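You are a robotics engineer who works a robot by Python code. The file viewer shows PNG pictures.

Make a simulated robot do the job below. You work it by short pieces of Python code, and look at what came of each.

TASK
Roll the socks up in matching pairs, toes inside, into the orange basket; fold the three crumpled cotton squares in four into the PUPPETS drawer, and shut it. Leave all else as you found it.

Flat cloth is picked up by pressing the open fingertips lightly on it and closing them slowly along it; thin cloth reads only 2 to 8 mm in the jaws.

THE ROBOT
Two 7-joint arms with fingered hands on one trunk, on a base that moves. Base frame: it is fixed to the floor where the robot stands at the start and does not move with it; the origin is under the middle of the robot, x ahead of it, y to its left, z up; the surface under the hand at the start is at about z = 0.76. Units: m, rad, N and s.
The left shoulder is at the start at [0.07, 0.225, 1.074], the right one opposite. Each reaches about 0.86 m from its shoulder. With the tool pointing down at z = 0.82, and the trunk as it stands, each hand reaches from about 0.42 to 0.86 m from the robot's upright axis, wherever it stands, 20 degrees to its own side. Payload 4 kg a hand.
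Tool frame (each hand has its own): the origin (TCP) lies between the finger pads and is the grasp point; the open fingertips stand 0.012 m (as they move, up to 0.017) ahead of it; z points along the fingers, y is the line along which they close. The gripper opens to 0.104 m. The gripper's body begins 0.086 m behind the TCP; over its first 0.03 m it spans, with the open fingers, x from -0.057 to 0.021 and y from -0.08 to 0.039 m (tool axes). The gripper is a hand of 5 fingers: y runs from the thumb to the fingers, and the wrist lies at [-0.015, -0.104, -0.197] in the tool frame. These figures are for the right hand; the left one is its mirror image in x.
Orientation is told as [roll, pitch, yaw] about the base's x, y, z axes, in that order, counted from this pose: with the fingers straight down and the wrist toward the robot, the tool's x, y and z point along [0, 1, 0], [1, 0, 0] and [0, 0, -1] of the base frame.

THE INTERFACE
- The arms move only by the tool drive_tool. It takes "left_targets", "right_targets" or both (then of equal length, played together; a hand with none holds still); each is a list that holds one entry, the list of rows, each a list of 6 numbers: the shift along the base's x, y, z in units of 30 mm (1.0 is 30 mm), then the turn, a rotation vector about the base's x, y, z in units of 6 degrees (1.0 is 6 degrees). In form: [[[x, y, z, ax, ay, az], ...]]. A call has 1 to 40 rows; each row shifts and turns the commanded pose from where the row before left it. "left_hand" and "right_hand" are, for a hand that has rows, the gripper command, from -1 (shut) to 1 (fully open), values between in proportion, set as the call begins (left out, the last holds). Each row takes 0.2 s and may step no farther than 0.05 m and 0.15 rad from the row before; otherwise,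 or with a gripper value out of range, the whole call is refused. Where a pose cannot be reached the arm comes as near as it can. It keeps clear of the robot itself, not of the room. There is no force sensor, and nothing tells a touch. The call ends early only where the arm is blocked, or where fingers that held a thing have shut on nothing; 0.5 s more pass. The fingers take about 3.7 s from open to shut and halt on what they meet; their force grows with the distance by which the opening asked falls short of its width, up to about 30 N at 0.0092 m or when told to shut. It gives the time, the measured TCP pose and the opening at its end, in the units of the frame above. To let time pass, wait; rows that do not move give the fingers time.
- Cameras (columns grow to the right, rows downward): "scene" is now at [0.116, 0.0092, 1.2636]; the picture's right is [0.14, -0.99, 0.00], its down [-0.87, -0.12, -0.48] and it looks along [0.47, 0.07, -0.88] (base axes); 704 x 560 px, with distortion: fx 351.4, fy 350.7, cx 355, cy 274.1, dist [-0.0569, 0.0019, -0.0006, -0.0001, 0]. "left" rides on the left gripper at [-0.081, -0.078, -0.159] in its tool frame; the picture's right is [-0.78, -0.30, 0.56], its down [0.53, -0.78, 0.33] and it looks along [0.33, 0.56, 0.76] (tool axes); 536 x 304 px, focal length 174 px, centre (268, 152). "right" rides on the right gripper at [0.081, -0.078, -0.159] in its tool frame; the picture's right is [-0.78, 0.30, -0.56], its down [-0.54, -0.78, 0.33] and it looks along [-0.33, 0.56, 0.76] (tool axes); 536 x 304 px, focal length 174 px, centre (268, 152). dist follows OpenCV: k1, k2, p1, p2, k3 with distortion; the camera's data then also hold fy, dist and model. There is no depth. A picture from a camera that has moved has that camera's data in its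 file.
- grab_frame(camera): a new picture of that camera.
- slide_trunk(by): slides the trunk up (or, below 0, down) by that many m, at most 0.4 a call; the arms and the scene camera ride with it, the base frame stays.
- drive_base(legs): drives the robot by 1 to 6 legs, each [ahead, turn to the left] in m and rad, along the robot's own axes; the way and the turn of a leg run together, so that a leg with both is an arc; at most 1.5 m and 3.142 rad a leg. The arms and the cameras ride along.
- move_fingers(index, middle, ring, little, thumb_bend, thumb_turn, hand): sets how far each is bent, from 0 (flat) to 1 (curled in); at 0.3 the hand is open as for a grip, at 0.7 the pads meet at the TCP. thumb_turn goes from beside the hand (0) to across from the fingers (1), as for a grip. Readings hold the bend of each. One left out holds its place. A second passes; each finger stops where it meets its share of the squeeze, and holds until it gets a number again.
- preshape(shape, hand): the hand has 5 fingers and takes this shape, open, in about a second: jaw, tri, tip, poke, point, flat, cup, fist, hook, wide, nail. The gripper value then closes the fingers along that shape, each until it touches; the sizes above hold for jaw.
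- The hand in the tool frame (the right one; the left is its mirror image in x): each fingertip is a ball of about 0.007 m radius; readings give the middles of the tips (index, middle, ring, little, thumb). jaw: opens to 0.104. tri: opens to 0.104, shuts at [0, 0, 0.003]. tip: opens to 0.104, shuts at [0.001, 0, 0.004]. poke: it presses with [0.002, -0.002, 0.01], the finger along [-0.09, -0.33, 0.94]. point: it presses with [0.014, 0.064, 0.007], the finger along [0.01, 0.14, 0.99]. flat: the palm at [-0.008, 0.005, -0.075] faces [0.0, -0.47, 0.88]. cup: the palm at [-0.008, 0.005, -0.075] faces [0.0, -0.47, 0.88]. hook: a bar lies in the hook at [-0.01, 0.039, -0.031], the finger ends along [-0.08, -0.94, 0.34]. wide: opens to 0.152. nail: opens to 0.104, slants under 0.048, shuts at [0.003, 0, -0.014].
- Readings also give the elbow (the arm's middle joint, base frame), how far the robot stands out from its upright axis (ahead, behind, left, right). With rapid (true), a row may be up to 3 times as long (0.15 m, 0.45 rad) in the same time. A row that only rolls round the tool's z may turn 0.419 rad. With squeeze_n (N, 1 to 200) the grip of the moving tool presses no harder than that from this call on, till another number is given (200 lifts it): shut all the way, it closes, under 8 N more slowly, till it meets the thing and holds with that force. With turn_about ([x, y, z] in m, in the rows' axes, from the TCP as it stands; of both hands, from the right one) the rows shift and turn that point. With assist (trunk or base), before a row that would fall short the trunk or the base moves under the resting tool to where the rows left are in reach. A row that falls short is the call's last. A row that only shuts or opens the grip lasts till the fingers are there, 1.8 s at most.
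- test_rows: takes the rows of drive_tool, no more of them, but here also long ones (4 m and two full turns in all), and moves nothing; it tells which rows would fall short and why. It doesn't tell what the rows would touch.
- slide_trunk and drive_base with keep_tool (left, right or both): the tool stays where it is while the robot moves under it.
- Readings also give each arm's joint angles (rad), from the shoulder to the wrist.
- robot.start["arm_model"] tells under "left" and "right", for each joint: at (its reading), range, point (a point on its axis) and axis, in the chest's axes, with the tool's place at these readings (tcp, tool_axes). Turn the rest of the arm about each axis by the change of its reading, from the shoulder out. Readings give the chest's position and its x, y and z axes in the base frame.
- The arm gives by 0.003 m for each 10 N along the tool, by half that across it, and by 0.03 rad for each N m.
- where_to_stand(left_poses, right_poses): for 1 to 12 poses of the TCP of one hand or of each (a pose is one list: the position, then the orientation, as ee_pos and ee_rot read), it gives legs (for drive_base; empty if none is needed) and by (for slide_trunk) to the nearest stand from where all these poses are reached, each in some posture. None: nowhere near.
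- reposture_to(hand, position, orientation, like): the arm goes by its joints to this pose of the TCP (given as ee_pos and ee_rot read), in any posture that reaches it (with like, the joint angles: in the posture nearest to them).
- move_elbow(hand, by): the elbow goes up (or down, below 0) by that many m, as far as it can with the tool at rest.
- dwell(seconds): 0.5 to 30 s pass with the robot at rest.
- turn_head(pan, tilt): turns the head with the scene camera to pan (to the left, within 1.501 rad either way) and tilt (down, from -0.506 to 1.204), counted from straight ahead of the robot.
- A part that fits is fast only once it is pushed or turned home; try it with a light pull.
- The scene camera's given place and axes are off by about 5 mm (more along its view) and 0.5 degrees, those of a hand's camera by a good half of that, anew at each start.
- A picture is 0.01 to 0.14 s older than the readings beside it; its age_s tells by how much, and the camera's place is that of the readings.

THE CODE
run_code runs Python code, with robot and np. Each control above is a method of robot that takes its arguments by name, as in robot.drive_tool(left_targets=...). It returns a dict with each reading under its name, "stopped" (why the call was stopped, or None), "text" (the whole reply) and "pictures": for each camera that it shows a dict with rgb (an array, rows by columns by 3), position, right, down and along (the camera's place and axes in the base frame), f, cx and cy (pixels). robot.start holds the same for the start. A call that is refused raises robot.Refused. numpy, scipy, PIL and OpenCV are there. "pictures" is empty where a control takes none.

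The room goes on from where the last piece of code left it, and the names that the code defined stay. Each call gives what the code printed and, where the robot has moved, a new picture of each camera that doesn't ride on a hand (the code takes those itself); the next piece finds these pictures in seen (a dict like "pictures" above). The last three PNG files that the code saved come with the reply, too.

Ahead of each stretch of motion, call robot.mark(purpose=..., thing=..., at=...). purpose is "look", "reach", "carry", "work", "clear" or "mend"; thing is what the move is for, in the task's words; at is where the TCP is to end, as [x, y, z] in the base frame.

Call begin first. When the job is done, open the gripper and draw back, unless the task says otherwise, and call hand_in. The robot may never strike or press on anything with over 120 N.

Request:
begin()

```text
The code runs in /workdir/runs/start0.
time_s: 0.0
left_ee_pos: [0.4516, 0.3049, 0.8061]
left_ee_rot: [0.0, 0.0, 0.0]
left_finger_gap: 0.1037
left_shape: jaw
left_bend: [0.3, 0.3, 0.3, 0.3, 0.3, 0.97]
left_fingertips: [[-0.006, 0.0578, 0.0029], [0.0112, 0.0593, 0.0041], [0.0274, 0.06, 0.0001], [0.0425, 0.0571, -0.0198], [0.0005, -0.0586, 0.0013]]
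left_joint angles: [0.124, 0.71, 0.016, 2.29, 0.611, -1.635, 0.436]
left_elbow: [0.121, 0.44, 0.829]
right_ee_pos: [0.5587, -0.1319, 0.8566]
right_ee_rot: [0.0, 0.0, 0.0]
right_finger_gap: 0.1037
right_shape: jaw
right_bend: [0.3, 0.3, 0.3, 0.3, 0.3, 0.97]
right_fingertips: [[0.0063, 0.0576, 0.0037], [-0.0105, 0.0593, 0.0048], [-0.0285, 0.0594, 0.0], [-0.0426, 0.0568, -0.0195], [0.0003, -0.0589, 0.0016]]
right_joint angles: [0.599, -0.007, -0.244, 1.951, -0.019, -1.906, 0.237]
right_elbow: [0.272, -0.218, 0.812]
trunk travel left (down, up): [-0.569, 0.371]
robot x, y, heading: [-0.0012, -0.0017, -0.0]
stands out: [0.64, 0.27, 0.52, 0.31]
chest position: [0.0002, 0.0001, 1.074]
chest axes: [[1.0, 0.0, -0.0001], [0.0, 1.0, -0.0001], [0.0001, 0.0001, 1.0]]
head pan, tilt: [0.138, 1.075]
at 0 s; pictures: scene
```

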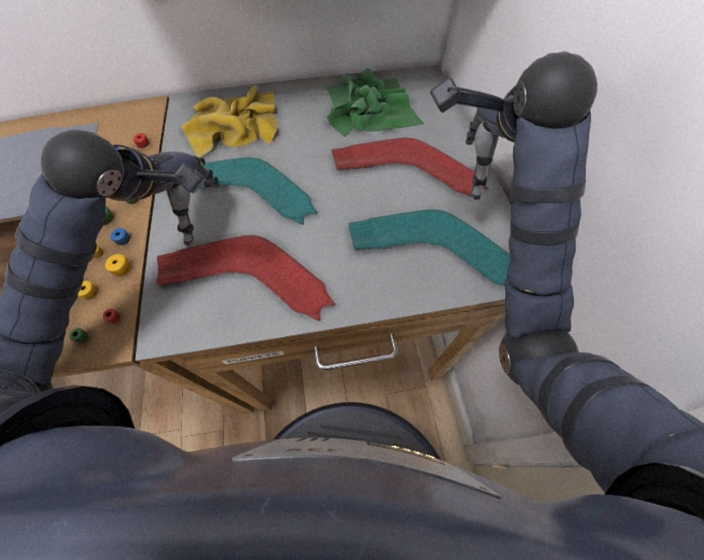

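```python
import numpy as np, cv2
from PIL import Image
print(robot.start.keys())
print(robot.start['arm_model'])
def save(p,name,s=2,crop=None):
    a=p['rgb'] if isinstance(p,dict) else p
    a=np.asarray(a)
    if crop: a=a[crop[1]:crop[3],crop[0]:crop[2]]
    Image.fromarray(a).resize((int(a.shape[1]*s),int(a.shape[0]*s)),Image.LANCZOS).save(name)
r=robot.grab_frame(camera='scene')
print(r.keys()); print({k:v for k,v in r['pictures']['scene'].items() if k!='rgb'})
S0=r['pictures']['scene']
save(S0,'s.png',2)
L=robot.grab_frame(camera='left')['pictures']['left']; save(L,'l.png',2)
R=robot.grab_frame(camera='right')['pictures']['right']; save(R,'r.png',2)
print({k:v for k,v in L.items() if k!='rgb'})
```

```text
dict_keys(['stopped', 'text', 'time_s', 'left_ee_pos', 'left_ee_rot', 'left_finger_gap', 'left_shape', 'left_bend', 'left_fingertips', 'left_joint angles', 'left_elbow', 'right_ee_pos', 'right_ee_rot', 'right_finger_gap', 'right_shape', 'right_bend', 'right_fingertips', 'right_joint angles', 'right_elbow', 'trunk travel left (down, up)', 'robot x, y, heading', 'stands out', 'chest position', 'chest axes', 'head pan, tilt', 'pictures', 'arm_model'])
{'left': {'at': [0.12357, 0.7107, 0.01501, 2.29005, 0.61156, -1.63537, 0.43563], 'range': [[-1.15192, 2.96706], [-0.40143, 2.56563], [-2.56563, 2.56563], [0.03491, 2.51327], [-2.86234, 2.86234], [-2.00713, 2.00713], [-3.00197, 3.00197]], 'point': [[0.0698, 0.1549, 0.0001], [0.0698, 0.2249, 0.0001], [0.0791, 0.2895, -0.0744], [0.1205, 0.4404, -0.2454], [0.2028, 0.4086, -0.1959], [0.347, 0.3197, -0.0704], [0.3801, 0.3198, -0.1143]], 'axis': [[0.0, -1.0, -0.0001], [0.9924, 0.0, 0.1233], [-0.0935, -0.6524, 0.7521], [0.0953, -0.7578, -0.6455], [-0.684, 0.4213, -0.5955], [-0.3373, -0.9065, -0.254], [-0.6014, -0.0001, 0.7989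]], 'slides': [False, False, False, False, False, False, False], 'tcp': [0.4514, 0.3048, -0.2677], 'tool_axes': [[0.0001, 1.0, 0.0002], [1.0, -0.0001, -0.0005], [-0.0005, 0.0002, -1.0]]}, 'right': {'at': [0.5983, -0.0075, -0.24435, 1.95093, -0.01955, -1.9059, 0.23702], 'range': [[-1.15192, 2.96706], [-0.40143, 2.56563], [-2.56563, 2.56563], [0.03491, 2.51327], [-2.86234, 2.86234], [-2.00713, 2.00713], [-3.00197, 3.00197]], 'point': [[0.0698, -0.1551, 0.0001], [0.0698, -0.2251, 0.0], [0.1256, -0.2244, -0.0817], [0.2718, -0.2178, -0.2616], [0.3412, -0.1939, -0.192], [0.4539, -0.1471, -0.0201], [0.487, -0.1471, -0.064]], 'axis': [[0.0, -1.0, -0.0001], [-0.8262, 0.0001, -0.5634], [0.5634, 0.0075, -0.8262], [0.2039, -0.9703, 0.1302], [0.5345, 0.2218, 0.8155], [0.1879, -0.972, 0.1412], [0.6024, 0.0005, -0.7982]], 'slides': [False, False, False, False, False, False, False], 'tcp': [0.5584, -0.132, -0.2172], 'tool_axes': [[-0.0005, 1.0, 0.0002], [1.0, 0.0005, 0.0007], [0.0007, 0.0002, -1.0]]}}
dict_keys(['stopped', 'text', 'taken', 'pictures'])
{'position': array([0.116 , 0.0092, 1.2636]), 'right': array([ 1.371e-01, -9.906e-01,  1.000e-04]), 'down': array([-0.8715, -0.1206, -0.4753]), 'along': array([ 0.4709,  0.0651, -0.8798]), 'f': 351.4, 'cx': 355.0, 'cy': 274.1, 'fy': 350.7, 'dist': array([-0.0569,  0.0019, -0.0006, -0.0001,  0.    ]), 'model': 'radial', 'age_s': 0.046}
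{'position': array([0.3731, 0.2248, 0.9664]), 'right': array([-0.2964, -0.7759, -0.5568]), 'down': array([-0.7777,  0.5345, -0.3308]), 'along': array([ 0.5543,  0.335 , -0.7619]), 'f': 174.4, 'cx': 268.0, 'cy': 152.0, 'age_s': 0.032}
at 0 s; pictures: s.png, l.png, r.png
```

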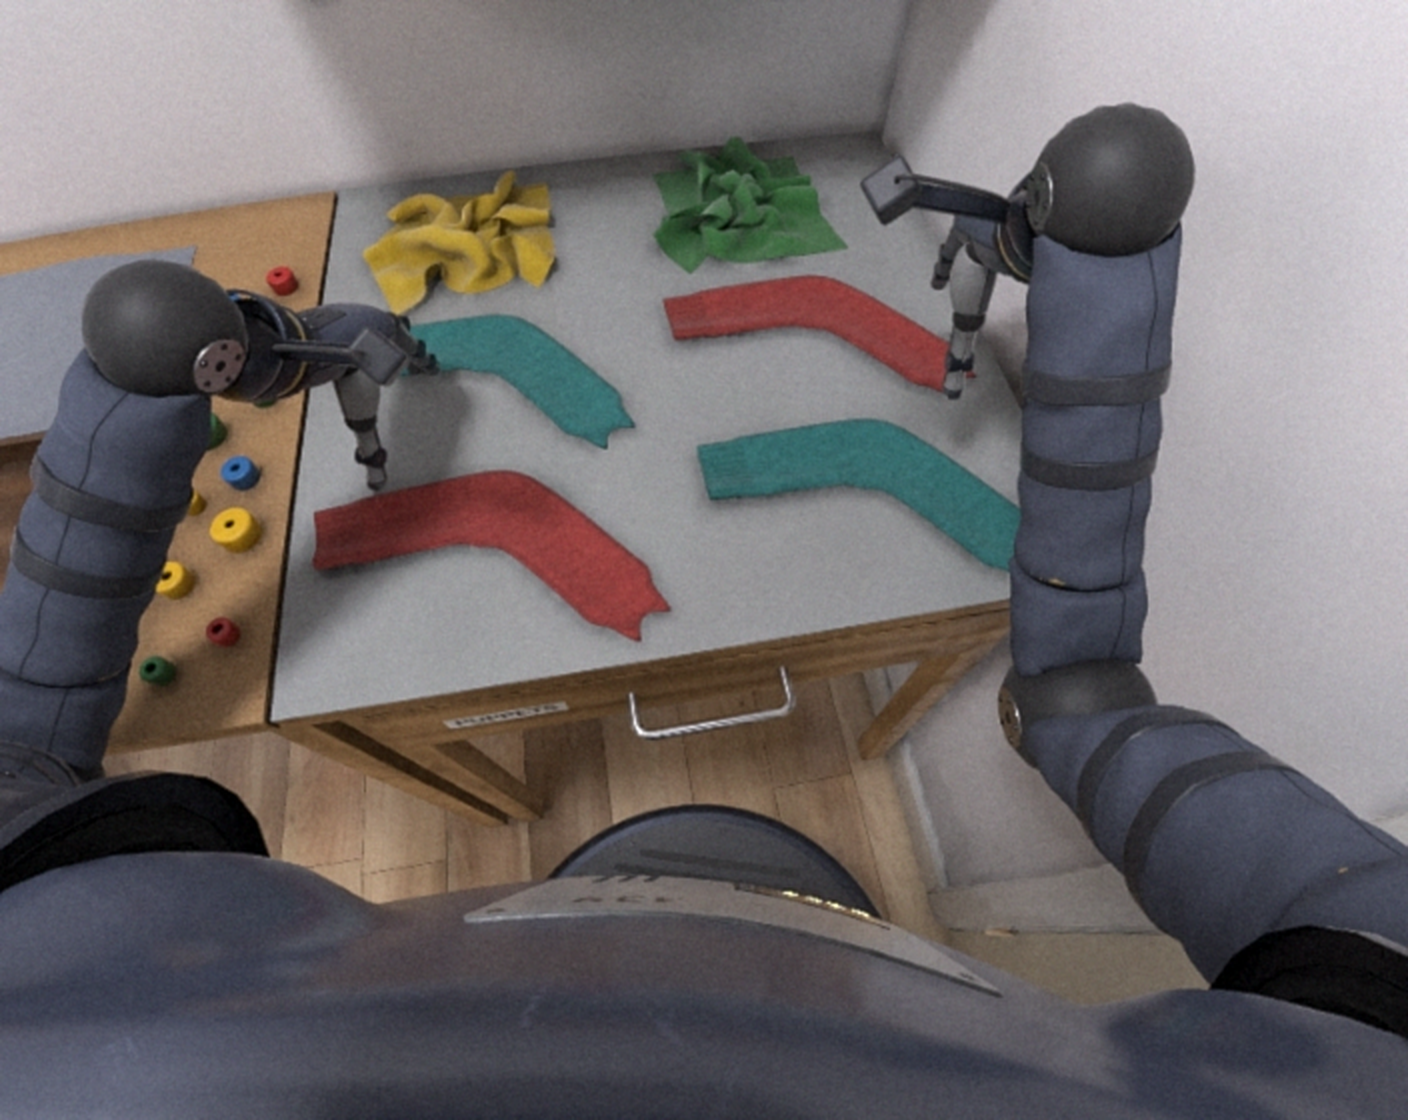

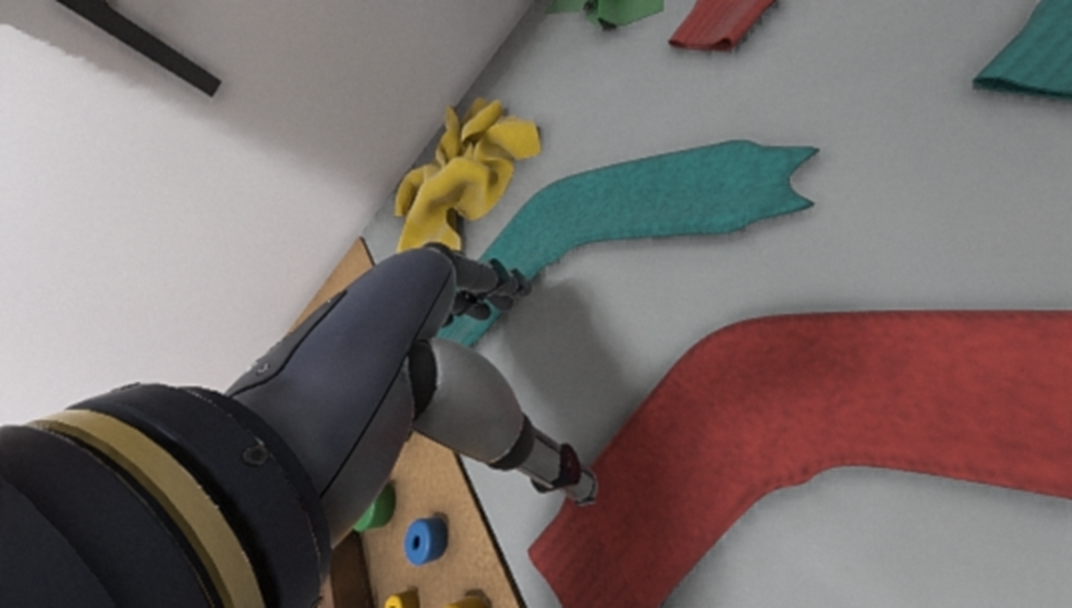

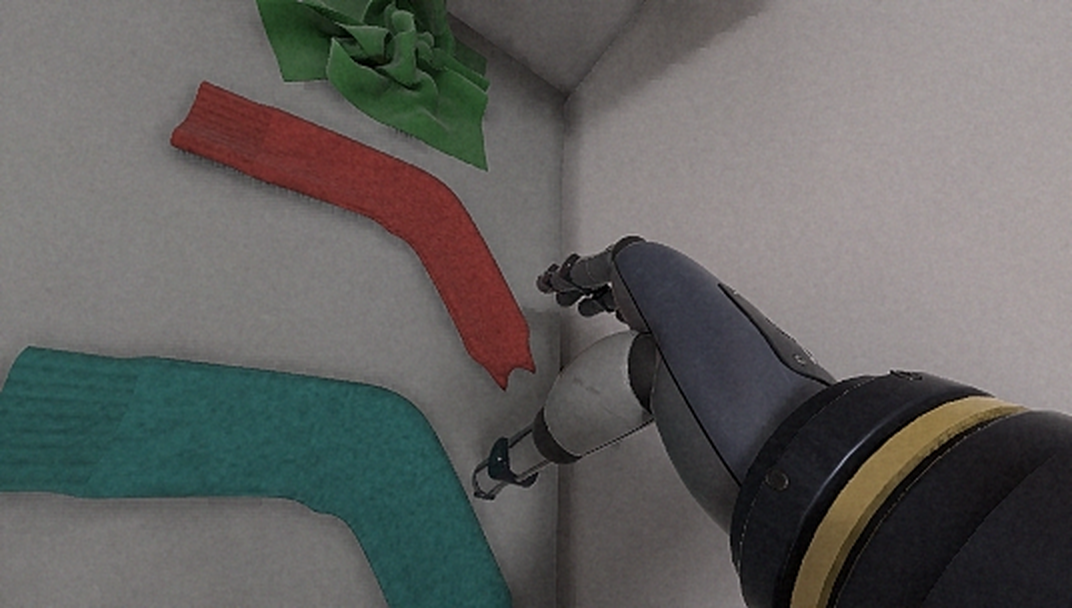

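```python
robot.mark(purpose='look',thing='orange basket and third cotton square',at=[0.4516,0.3049,0.8061])
r=robot.turn_head(pan=0.9,tilt=0.65)
print(r['text'])
S1=robot.grab_frame(camera='scene')['pictures']['scene']; save(S1,'s.png',2)
```

```text
time_s: 1.5
left_ee_pos: [0.4516, 0.3049, 0.8061]
left_ee_rot: [0.0, 0.0, 0.0]
left_finger_gap: 0.1037
left_shape: jaw
left_bend: [0.3, 0.3, 0.3, 0.3, 0.3, 0.97]
left_fingertips: [[-0.006, 0.0578, 0.0029], [0.0112, 0.0593, 0.0041], [0.0274, 0.06, 0.0001], [0.0425, 0.0571, -0.0198], [0.0005, -0.0586, 0.0013]]
left_joint angles: [0.124, 0.71, 0.016, 2.29, 0.611, -1.635, 0.436]
left_elbow: [0.121, 0.44, 0.829]
right_ee_pos: [0.5587, -0.1319, 0.8566]
right_ee_rot: [0.0, 0.0, 0.0]
right_finger_gap: 0.1037
right_shape: jaw
right_bend: [0.3, 0.3, 0.3, 0.3, 0.3, 0.97]
right_fingertips: [[0.0063, 0.0576, 0.0037], [-0.0105, 0.0593, 0.0048], [-0.0285, 0.0594, 0.0], [-0.0426, 0.0568, -0.0195], [0.0003, -0.0589, 0.0016]]
right_joint angles: [0.599, -0.007, -0.244, 1.951, -0.019, -1.906, 0.237]
right_elbow: [0.272, -0.218, 0.812]
trunk travel left (down, up): [-0.569, 0.371]
robot x, y, heading: [-0.0012, -0.0017, -0.0]
stands out: [0.64, 0.27, 0.52, 0.31]
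chest position: [0.0001, 0.0001, 1.074]
chest axes: [[1.0, 0.0, -0.0001], [0.0, 1.0, -0.0001], [0.0001, 0.0001, 1.0]]
head pan, tilt: [0.899, 0.651]
at 2 s; pictures: scene, s.png
```

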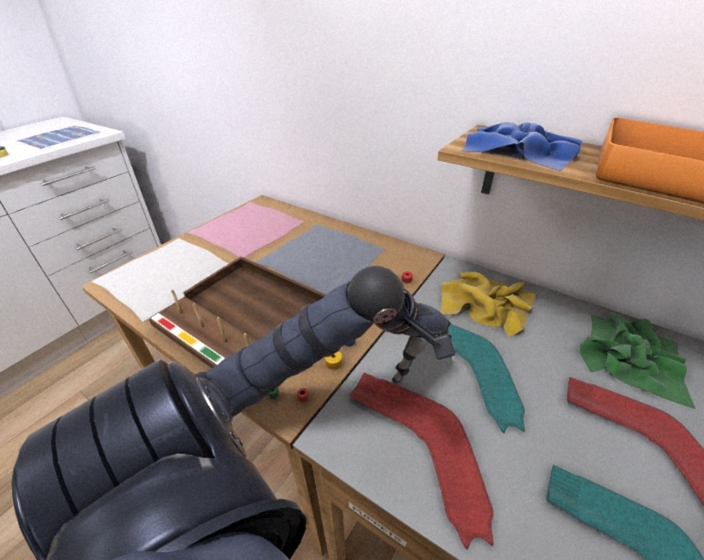

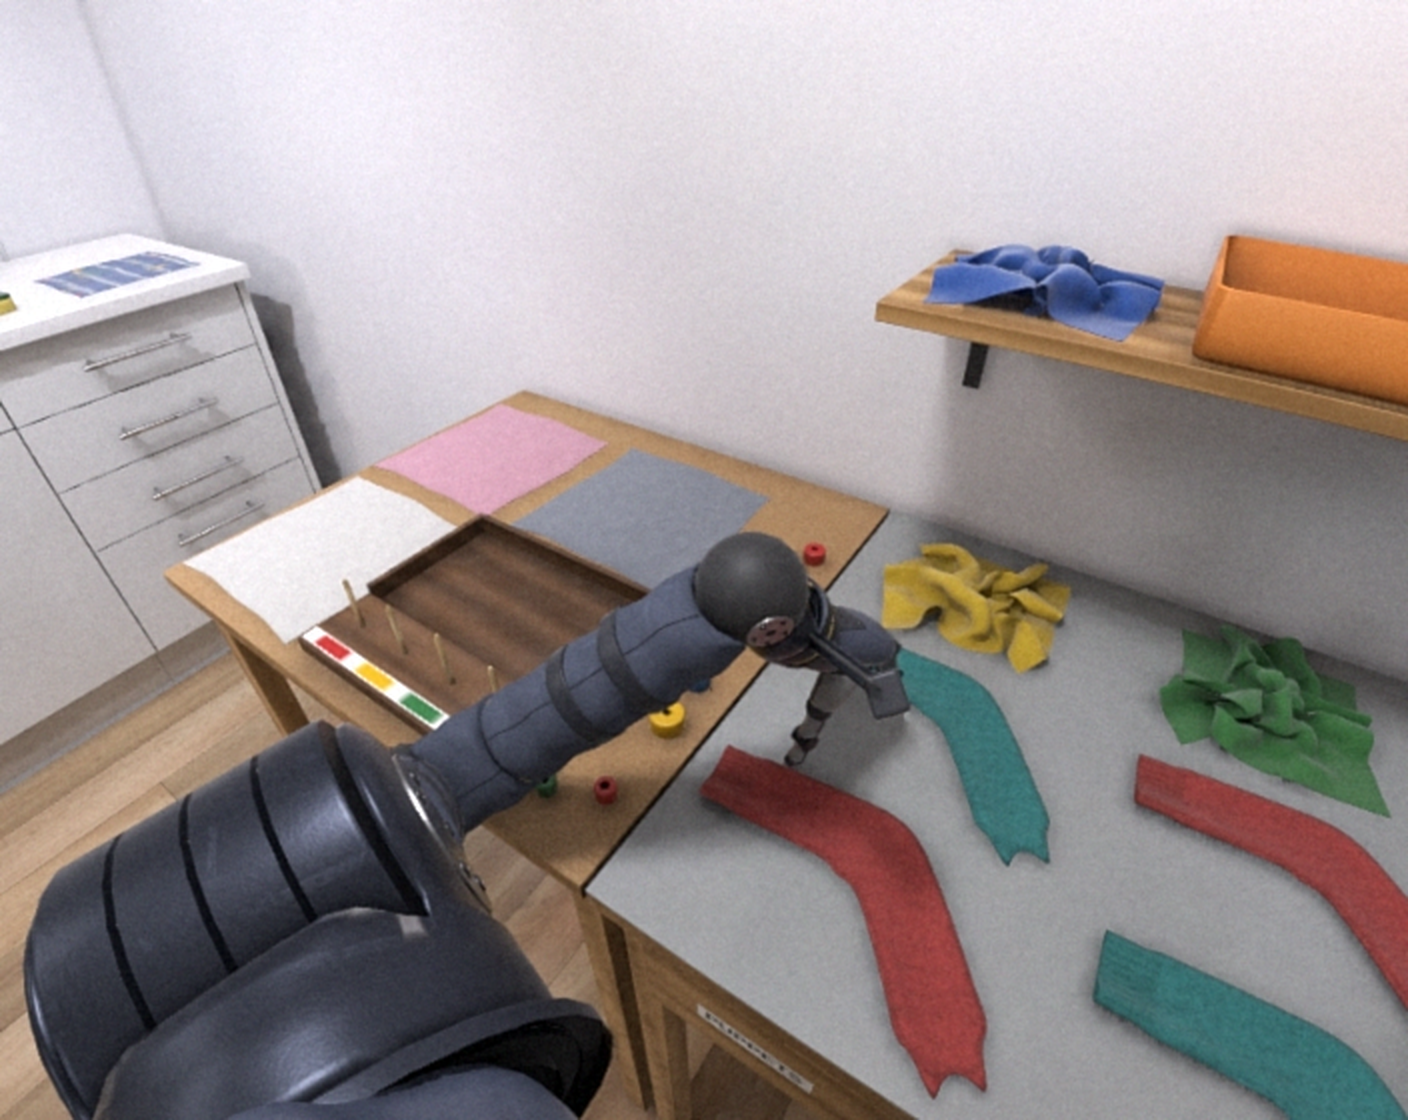

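```python
r=robot.turn_head(pan=0.0,tilt=0.70)
S2=robot.grab_frame(camera='scene')['pictures']['scene']; save(S2,'s.png',2)
print({k:v for k,v in S1.items() if k!='rgb'})
print({k:v for k,v in S2.items() if k!='rgb'})
```

```text
{'position': array([0.1059, 0.0702, 1.2972]), 'right': array([ 0.7827, -0.6224,  0.    ]), 'down': array([-0.377 , -0.4741, -0.7956]), 'along': array([ 0.4952,  0.6228, -0.6058]), 'f': 351.4, 'cx': 355.0, 'cy': 274.1, 'fy': 350.7, 'dist': array([-0.0569,  0.0019, -0.0006, -0.0001,  0.    ]), 'model': 'radial', 'age_s': 0.029}
{'position': array([1.3780e-01, 2.0000e-04, 1.2929e+00]), 'right': array([ 1.8e-03, -1.0e+00,  1.0e-04]), 'down': array([-0.644 , -0.0012, -0.765 ]), 'along': array([ 0.765 ,  0.0013, -0.644 ]), 'f': 351.4, 'cx': 355.0, 'cy': 274.1, 'fy': 350.7, 'dist': array([-0.0569,  0.0019, -0.0006, -0.0001,  0.    ]), 'model': 'radial', 'age_s': 0.035}
at 3 s; pictures: scene, s.png
```

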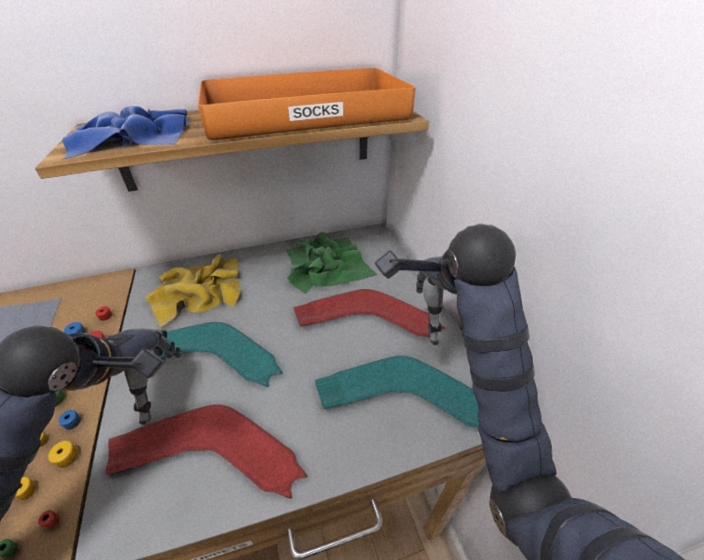

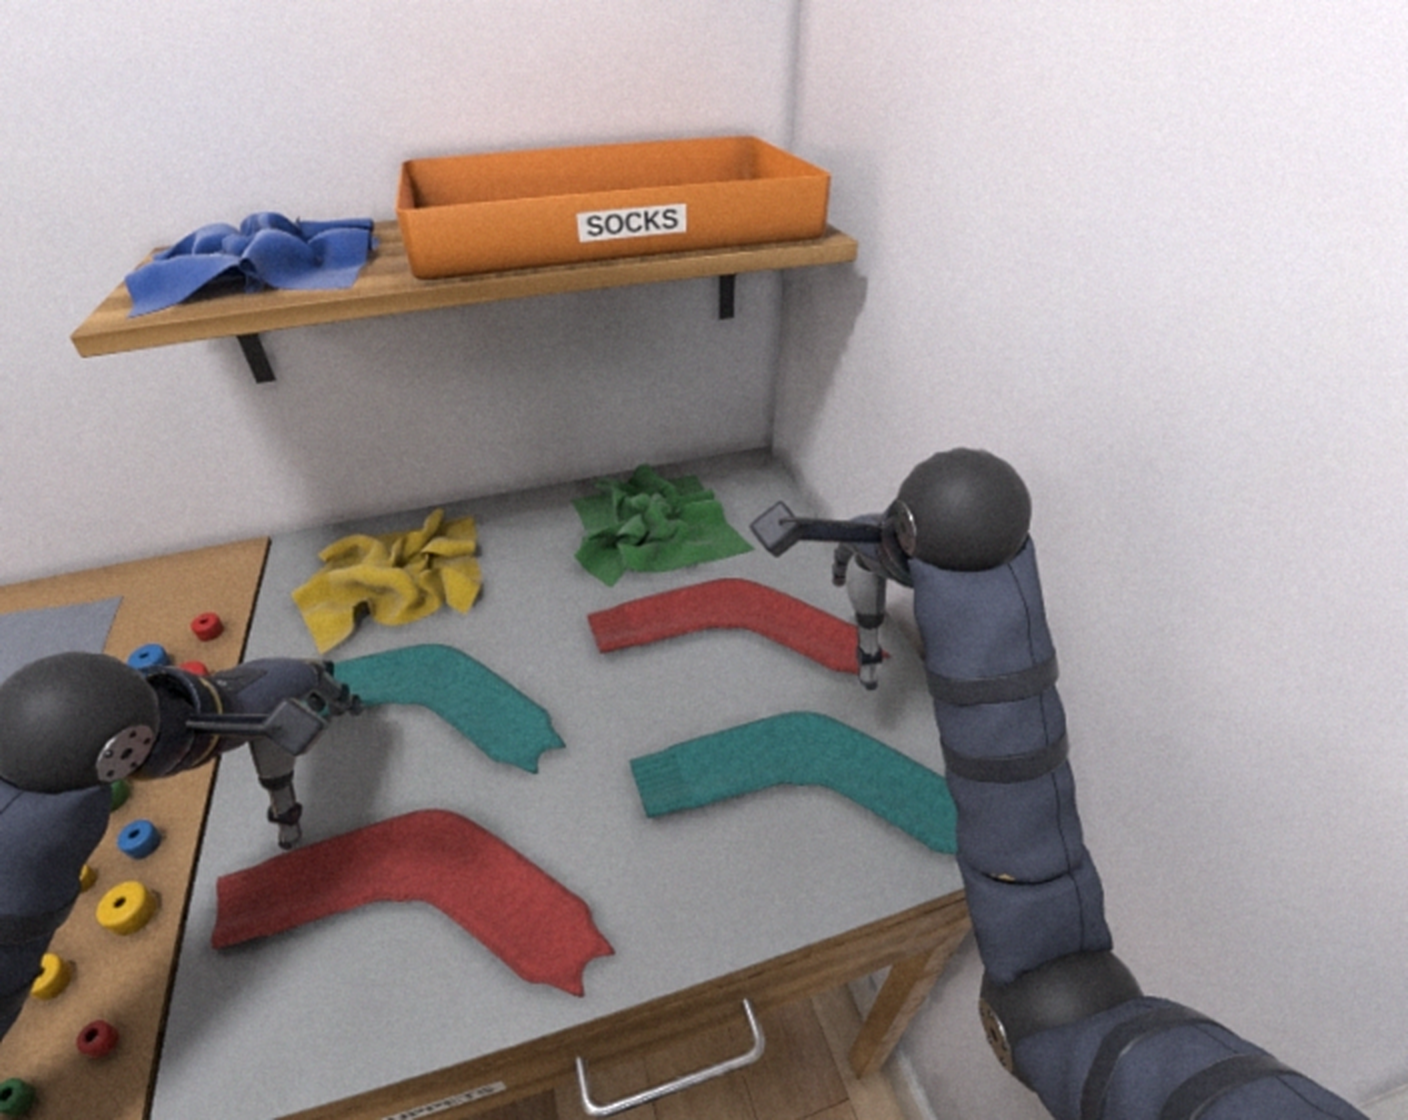

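```python
from scipy.spatial.transform import Rotation as Rot
def K(p): return np.array([[p['f'],0,p['cx']],[0,p.get('fy',p['f']),p['cy']],[0,0,1.]])
def D(p): return np.asarray(p.get('dist',np.zeros(5)),float)
def RC(p):
    M=np.array([p['right'],p['down'],p['along']],float)
    U,_,Vt=np.linalg.svd(M); return U@Vt
def ray(p,u,v):
    q=cv2.undistortPoints(np.array([[[u,v]]],float),K(p),D(p))[0,0]
    d=RC(p).T@np.array([q[0],q[1],1.]); return np.asarray(p['position'],float),d/np.linalg.norm(d)
def onz(p,u,v,z):
    o,d=ray(p,u,v); return o+d*(z-o[2])/d[2]
def proj(p,X):
    X=np.atleast_2d(np.asarray(X,float)); Y=(X-np.asarray(p['position']))@RC(p).T
    x=Y[:,0]/Y[:,2]; y=Y[:,1]/Y[:,2]; k=D(p); r2=x*x+y*y
    s=1+k[0]*r2+k[1]*r2*r2+k[4]*r2**3
    xd=x*s+2*k[2]*x*y+k[3]*(r2+2*x*x); yd=y*s+k[2]*(r2+2*y*y)+2*k[3]*x*y
    uv=np.stack([p['f']*xd+p['cx'],p.get('fy',p['f'])*yd+p['cy']],1)
    uv[(Y[:,2]<=0.01)|(r2>5)]=-1e4
    return uv
def tri(obs):
    A=np.zeros((3,3));b=np.zeros(3)
    rs=[ray(*o) for o in obs]
    for o,d in rs:
        M=np.eye(3)-np.outer(d,d);A+=M;b+=M@o
    X=np.linalg.solve(A,b)
    return X.round(4),[round(float(np.linalg.norm(np.cross(X-o,d))),4) for o,d in rs]
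def ortho(p,z,x0=0.2,x1=0.9,y0=-0.4,y1=0.5,res=0.0008,grid=0.05,name=None,marks=(),gain=1.0):
    xs=np.arange(x1,x0,-res); ys=np.arange(y1,y0,-res)
    X,Y=np.meshgrid(xs,ys,indexing='ij')
    uv=proj(p,np.stack([X.ravel(),Y.ravel(),np.full(X.size,z)],1)).astype(np.float32)
    im=cv2.remap(np.asarray(p['rgb']),uv[:,0].reshape(X.shape),uv[:,1].reshape(X.shape),cv2.INTER_CUBIC)
    if gain!=1: im=np.clip(im*gain,0,255).astype(np.uint8)
    im=np.ascontiguousarray(im)
    if grid:
        ov=im.copy()
        for x in np.arange(np.ceil(x0/grid)*grid,x1,grid):
            i=int(round((x1-x)/res)); cv2.line(ov,(0,i),(im.shape[1],i),(255,255,255),1)
        for y in np.arange(np.ceil(y0/grid)*grid,y1,grid):
            j=int(round((y1-y)/res)); cv2.line(ov,(j,0),(j,im.shape[0]),(255,255,255),1)
        im=cv2.addWeighted(ov,0.35,im,0.65,0)
        for x in np.arange(np.ceil(x0/grid)*grid,x1,grid):
            i=int(round((x1-x)/res)); cv2.putText(im,'%.2f'%x,(2,i-2),0,0.45,(255,255,0),1,cv2.LINE_AA)
        for y in np.arange(np.ceil(y0/grid)*grid,y1,grid):
            j=int(round((y1-y)/res)); cv2.putText(im,'%.2f'%y,(j+2,14),0,0.45,(255,255,0),1,cv2.LINE_AA)
    for m in marks:
        cv2.circle(im,(int((y1-m[1])/res),int((x1-m[0])/res)),4,(255,0,255),1,cv2.LINE_AA)
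    if name: Image.fromarray(im).save(name)
    return im
h=lambda u,v:((u+0.5)/2-0.5,(v+0.5)/2-0.5)
# table points
print('teal far toe tipA',tri([(S0,*h(634,425)),(S1,*h(1049,861)),(S2,*h(565,745)),(L,*h(819,149))]))
print('teal far toe tipB',tri([(S0,*h(606,447)),(S1,*h(1009,864)),(S2,*h(536,772)),(L,*h(814,204))]))
print('green corner',tri([(S0,*h(847,247)),(S1,*h(1389,814)),(S2,*h(753,548)),(R,*h(487,170))]))
print('red far cuff',tri([(S0,*h(664,299)),(S1,*h(1140,756)),(S2,*h(587,616)),(R,*h(204,82)),(L,*h(670,42))]))
print('room corner',tri([(S0,*h(883,133)),(S2,*h(773,448)),(R,*h(566,97))]))
print('shelf FL top',tri([(S1,*h(877,305)),(S2,*h(72,338))]))
print('shelf BL top',tri([(S1,*h(953,251)),(S2,*h(156,248))]))
print('basket BL top',tri([(S1,*h(1228,237)),(S2,*h(404,161))]))
print('basket FL top',tri([(S1,*h(1222,287)),(S2,*h(398,210))]))
print('basket FL bot',tri([(S1,*h(1196,355)),(S2,*h(415,277))]))
print('blue FL',tri([(S1,*h(925,302)),(S2,*h(130,317))]))
print('bracket low',tri([(S1,*h(971,387)),(S2,*h(266,381)),(L,*h(216,88))]))
print('handle L',tri([(S0,*h(642,733)),(S2,*h(592,1110))]))
print('handle R',tri([(S0,*h(791,707)),(S2,*h(759,1052))]))
ortho(S0,0.76,name='o0.png'); ortho(S2,0.76,name='o2.png')
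```

```text
teal far toe tipA (array([0.4927, 0.127 , 0.7709]), [0.0026, 0.0037, 0.0009, 0.0015])
teal far toe tipB (array([0.4673, 0.1471, 0.7691]), [0.0024, 0.0043, 0.0018, 0.0021])
green corner (array([ 0.7747, -0.0523,  0.7578]), [0.0035, 0.0023, 0.0033, 0.0046])
red far cuff (array([0.6567, 0.1269, 0.7649]), [0.0049, 0.0028, 0.0041, 0.0044, 0.0029])
room corner (array([ 1.0043, -0.0884,  0.7547]), [0.0025, 0.0011, 0.0027])
shelf FL top (array([0.5877, 0.4485, 1.1052]), [0.0011, 0.0011])
shelf BL top (array([0.803 , 0.5251, 1.1023]), [0.0012, 0.0012])
basket BL top (array([0.8334, 0.2777, 1.1633]), [0.001, 0.001])
basket FL top (array([0.6566, 0.2195, 1.1653]), [0.0004, 0.0004])
basket FL bot (array([0.6525, 0.2176, 1.1194]), [0.0005, 0.0005])
blue FL (array([0.6135, 0.4192, 1.1097]), [0.0004, 0.0004])
bracket low (array([0.8248, 0.4791, 0.9525]), [0.0011, 0.0055, 0.0066])
handle L (array([0.2402, 0.08  , 0.7142]), [0.0004, 0.0004])
handle R (array([ 0.2696, -0.0318,  0.7383]), [0.0005, 0.0005])
at 3 s; pictures: o0.png, o2.png
```

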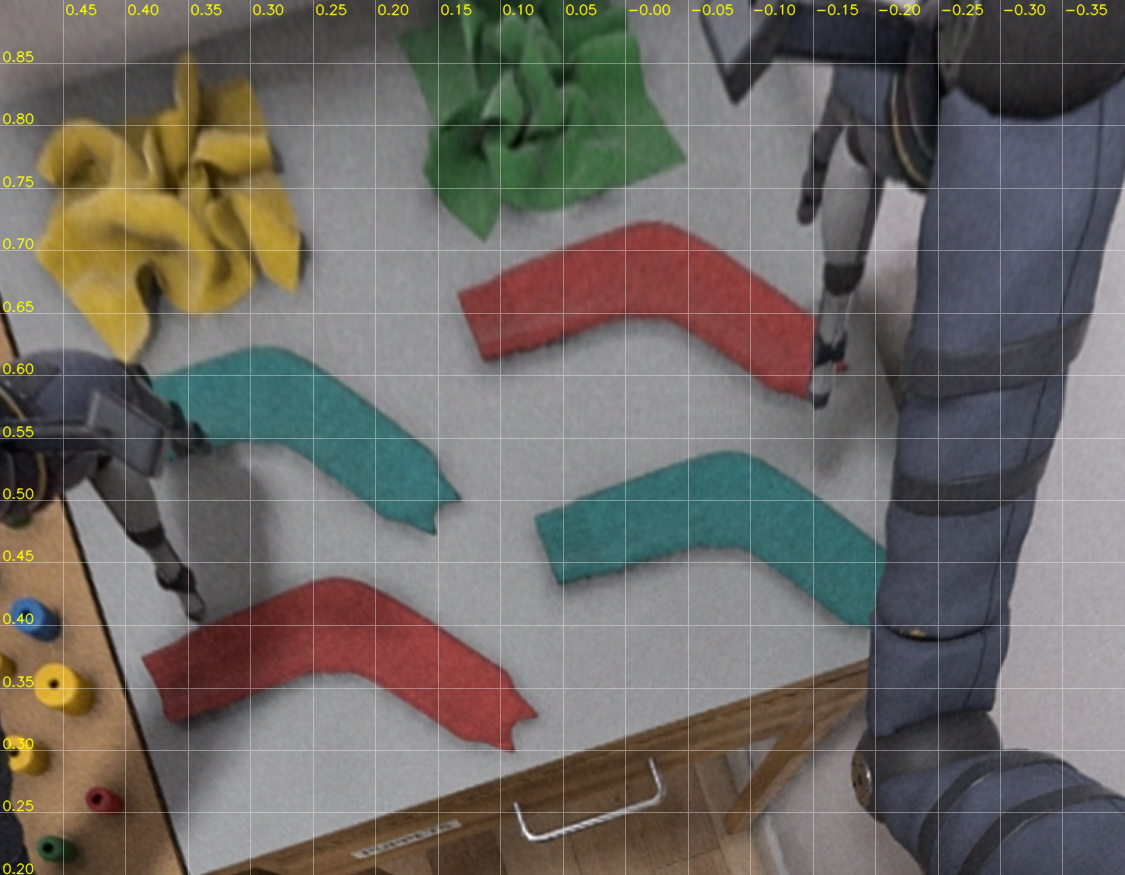

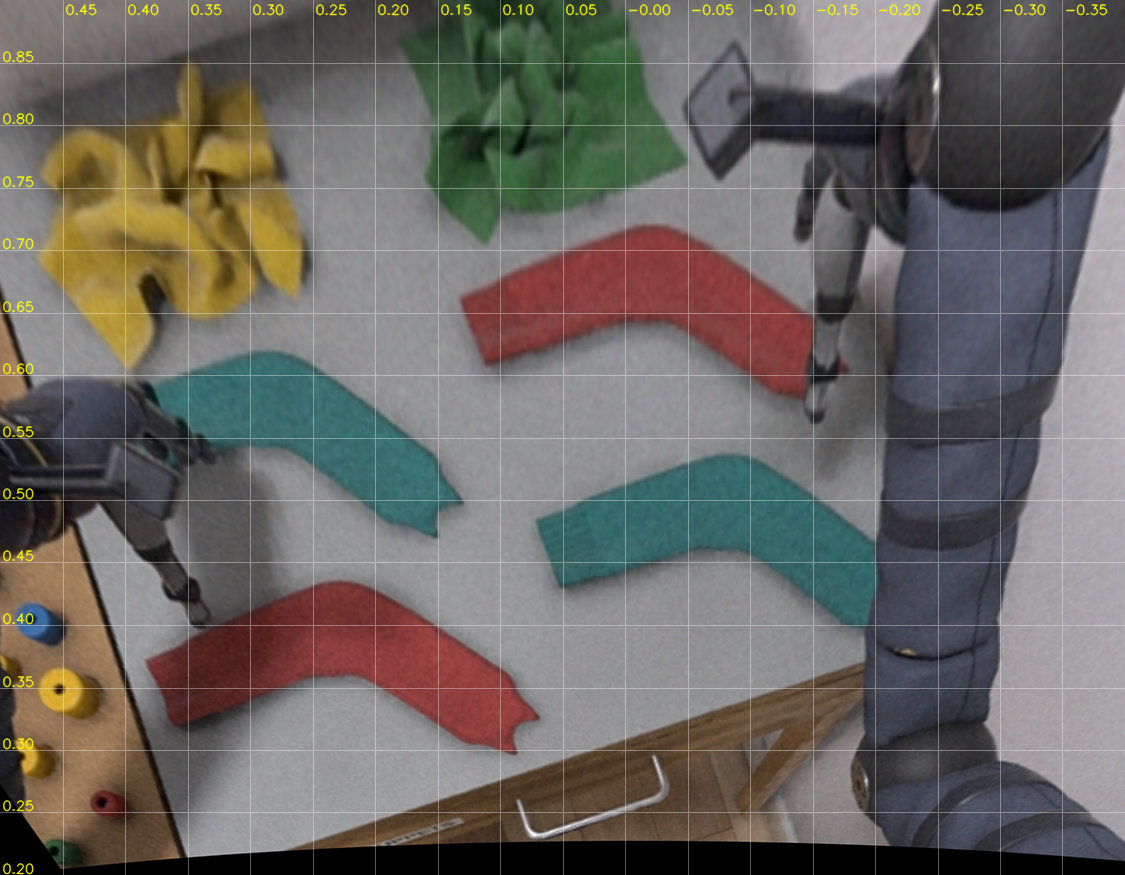

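```python
for nm,(u,v),z in [('tableFL',(273,721),0.76),('table front R',(1010,600),0.76),('table BL',(335,192),0.76),('corner',(883,133),0.76),('wall floor end',(930,893),0),('wall floor',(865,690),0),('wall floor2',(1170,870),0),('base front',(690,805),0.25),('leg foot',(872,757),0),('leg foot L',(530,818),0)]:
    print(nm,onz(S0,*h(u,v),z).round(3))
for nm,(u,v),z in [('shelf FL',(72,338),1.105),('shelf FR',(857,245),1.105),('basket FLtop',(398,210),1.165),('basket FRtop',(830,172),1.165),('basket BRtop',(752,136),1.165),('basket BLtop',(404,161),1.165),('tab right edge',(830,515),0.76)]:
    print(nm,onz(S2,*h(u,v),z).round(3))
print('R wall/table',onz(R,*h(557,590),0.76).round(3),onz(R,*h(563,300),0.76).round(3),onz(R,*h(566,97),0.76).round(3))
save(S0,'a.png',4,(380,280,704,540))
save(S0,'b.png',4,(120,290,520,430))
```

```text
tableFL [0.198 0.346 0.76 ]
table front R [ 0.372 -0.195  0.76 ]
table BL [0.797 0.548 0.76 ]
corner [ 0.997 -0.085  0.76 ]
wall floor end [ 0.204 -0.343  0.   ]
wall floor [ 0.536 -0.222  0.   ]
wall floor2 [ 0.285 -0.752  0.   ]
base front [0.256 0.057 0.25 ]
leg foot [ 0.415 -0.239  0.   ]
leg foot L [0.23  0.337 0.   ]
shelf FL [0.591 0.452 1.105]
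shelf FR [ 0.776 -0.127  1.105]
basket FLtop [0.659 0.221 1.165]
basket FRtop [ 0.771 -0.097  1.165]
basket BRtop [ 0.934 -0.04   1.165]
basket BLtop [0.83  0.276 1.165]
tab right edge [ 0.837 -0.148  0.76 ]
R wall/table [ 0.464 -0.259  0.76 ] [ 0.69  -0.188  0.76 ] [ 0.994 -0.09   0.76 ]
at 3 s; pictures: a.png, b.png
```

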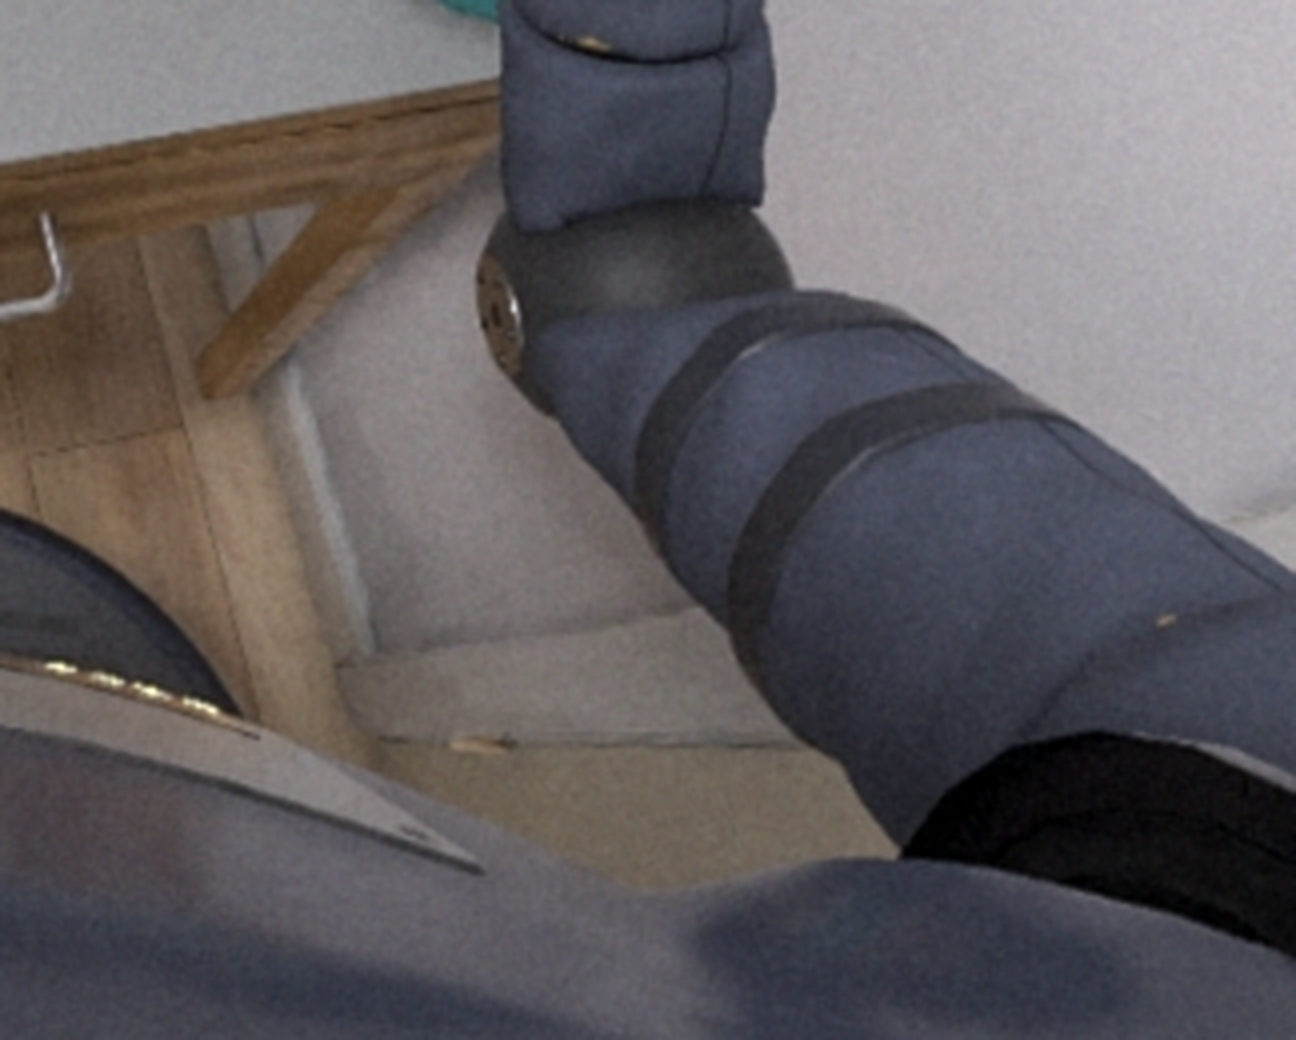

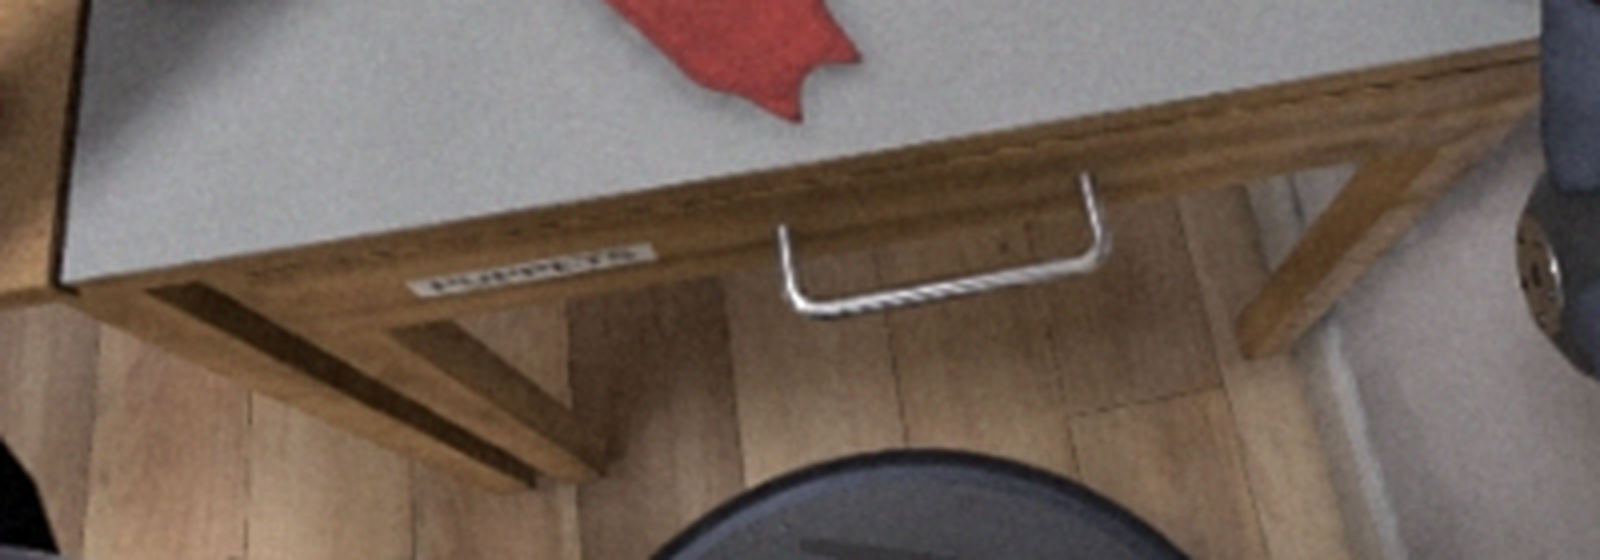

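```python
robot.mark(purpose='look',thing='wall and door beside the right arm',at=[0.5587,-0.1319,0.8566])
r=robot.turn_head(pan=-1.5,tilt=0.45)
S3=robot.grab_frame(camera='scene')['pictures']['scene']
print({k:v for k,v in S3.items() if k!='rgb'})
```

```text
{'position': array([ 0.057 , -0.0948,  1.3157]), 'right': array([-9.974e-01, -7.160e-02,  1.000e-04]), 'down': array([-0.0313,  0.4344, -0.9002]), 'along': array([ 0.0644, -0.8978, -0.4356]), 'f': 351.4, 'cx': 355.0, 'cy': 274.1, 'fy': 350.7, 'dist': array([-0.0569,  0.0019, -0.0006, -0.0001,  0.    ]), 'model': 'radial', 'age_s': 0.042}
at 5 s; pictures: scene
```

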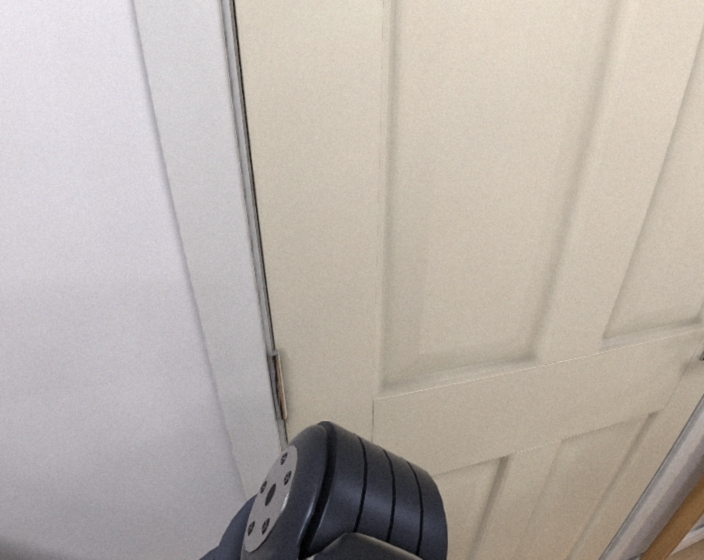

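```python
TH=np.radians(17.9); O=np.array([0.198,0.346,0.]); RT=Rot.from_euler('z',TH).as_matrix()
def T2B(p): return np.asarray(p,float)@RT.T+O
def B2T(p): return (np.asarray(p,float)-O)@RT
R0=np.array([[0,1,0],[1,0,0],[0,0,-1.]]).T
def RB(rpy): return Rot.from_euler('xyz',rpy).as_matrix()@R0
def RTool(yaw=0,pitch=0,roll=0):
    # table-frame degrees; pitch>0: fingers point forward (along tool y); roll about horizontal forward axis
    return (Rot.from_euler('z',TH+np.radians(yaw))*Rot.from_euler('x',np.radians(roll))*Rot.from_euler('y',-np.radians(pitch))).as_matrix()@R0
def rpyB(Rm): return Rot.from_matrix(Rm@R0.T).as_euler('xyz')
AM=robot.start['arm_model']
def fk(side,q):
    m=AM[side]; P=np.array(m['point']);A=np.array(m['axis']);dq=np.asarray(q)-np.array(m['at'])
    Rm=np.eye(3);t=np.zeros(3);pts=[];ax=[]
    for i in range(7):
        a=A[i]/np.linalg.norm(A[i]); pts.append(Rm@P[i]+t); ax.append(Rm@a)
        Ri=Rot.from_rotvec(a*dq[i]).as_matrix(); t=Rm@(P[i]-Ri@P[i])+t; Rm=Rm@Ri
    return Rm@np.array(m['tcp'])+t, Rm@np.array(m['tool_axes']).T, np.array(pts),np.array(ax)
def orthoT(p,z=0.76,u0=-0.05,u1=0.66,v0=-0.7,v1=0.1,res=0.0008,grid=0.05,name=None,marks=(),gain=1.0):
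    us=np.arange(u1,u0,-res); vs=np.arange(v1,v0,-res)
    X,Y=np.meshgrid(us,vs,indexing='ij')
    uv=proj(p,T2B(np.stack([X.ravel(),Y.ravel(),np.full(X.size,z)],1))).astype(np.float32)
    im=cv2.remap(np.asarray(p['rgb']),uv[:,0].reshape(X.shape),uv[:,1].reshape(X.shape),cv2.INTER_CUBIC)
    if gain!=1: im=np.clip(im*gain,0,255).astype(np.uint8)
    im=np.ascontiguousarray(im)
    if grid:
        ov=im.copy(); gu=np.arange(np.ceil(u0/grid)*grid,u1,grid); gv=np.arange(np.ceil(v0/grid)*grid,v1,grid)
        for x in gu: i=int(round((u1-x)/res)); cv2.line(ov,(0,i),(im.shape[1],i),(255,255,255),1)
        for y in gv: j=int(round((v1-y)/res)); cv2.line(ov,(j,0),(j,im.shape[0]),(255,255,255),1)
        im=cv2.addWeighted(ov,0.3,im,0.7,0)
        for x in gu: i=int(round((u1-x)/res)); cv2.putText(im,'%.2f'%x,(2,i-2),0,0.45,(255,255,0),1,cv2.LINE_AA)
        for y in gv: j=int(round((v1-y)/res)); cv2.putText(im,'%.2f'%y,(j+2,14),0,0.45,(255,255,0),1,cv2.LINE_AA)
    for m in marks: cv2.circle(im,(int((v1-m[1])/res),int((u1-m[0])/res)),4,(255,0,255),1,cv2.LINE_AA)
    if name: Image.fromarray(im).save(name)
    return im
def onT(p,u,v,z=0.76): return B2T(onz(p,u,v,z)).round(4)
print(B2T([0,0,0]))
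orthoT(S0,0.765,name='o0.png'); orthoT(R,0.765,name='o1.png',gain=1.4)
t=robot.test_rows(right_targets=[[[-4,0,-3,0,0,0]]]); print(t)
print(robot.where_to_stand(right_poses=[list(T2B([0.08,-0.57,0.77]))+[0,0,0],list(T2B([0.5,-0.35,1.2]))+[0,-0.7,0.3]]))
print([m for m in dir(robot) if not m.startswith('_')])
```

```text
[-0.29476108 -0.26839505  0.        ]
{'stopped': None, 'text': 'every row is in reach\nright fingertips at the last pose, as now bent (base frame): [[0.497, -0.126, 0.764], [0.498, -0.143, 0.763], [0.498, -0.16, 0.767], [0.496, -0.175, 0.786], [0.38, -0.132, 0.765]]', 'every row is in reach': '', 'right fingertips at the last pose, as now bent (base frame)': [[0.497, -0.126, 0.764], [0.498, -0.143, 0.763], [0.498, -0.16, 0.767], [0.496, -0.175, 0.786], [0.38, -0.132, 0.765]], 'pictures': {}}
{'stopped': None, 'text': 'legs: [[0.15, 0.0]]\nby: 0.1', 'legs': [[0.15, 0.0]], 'by': 0.1, 'pictures': {}}
['Refused', 'start']
at 5 s; pictures: scene, o0.png, o1.png
```

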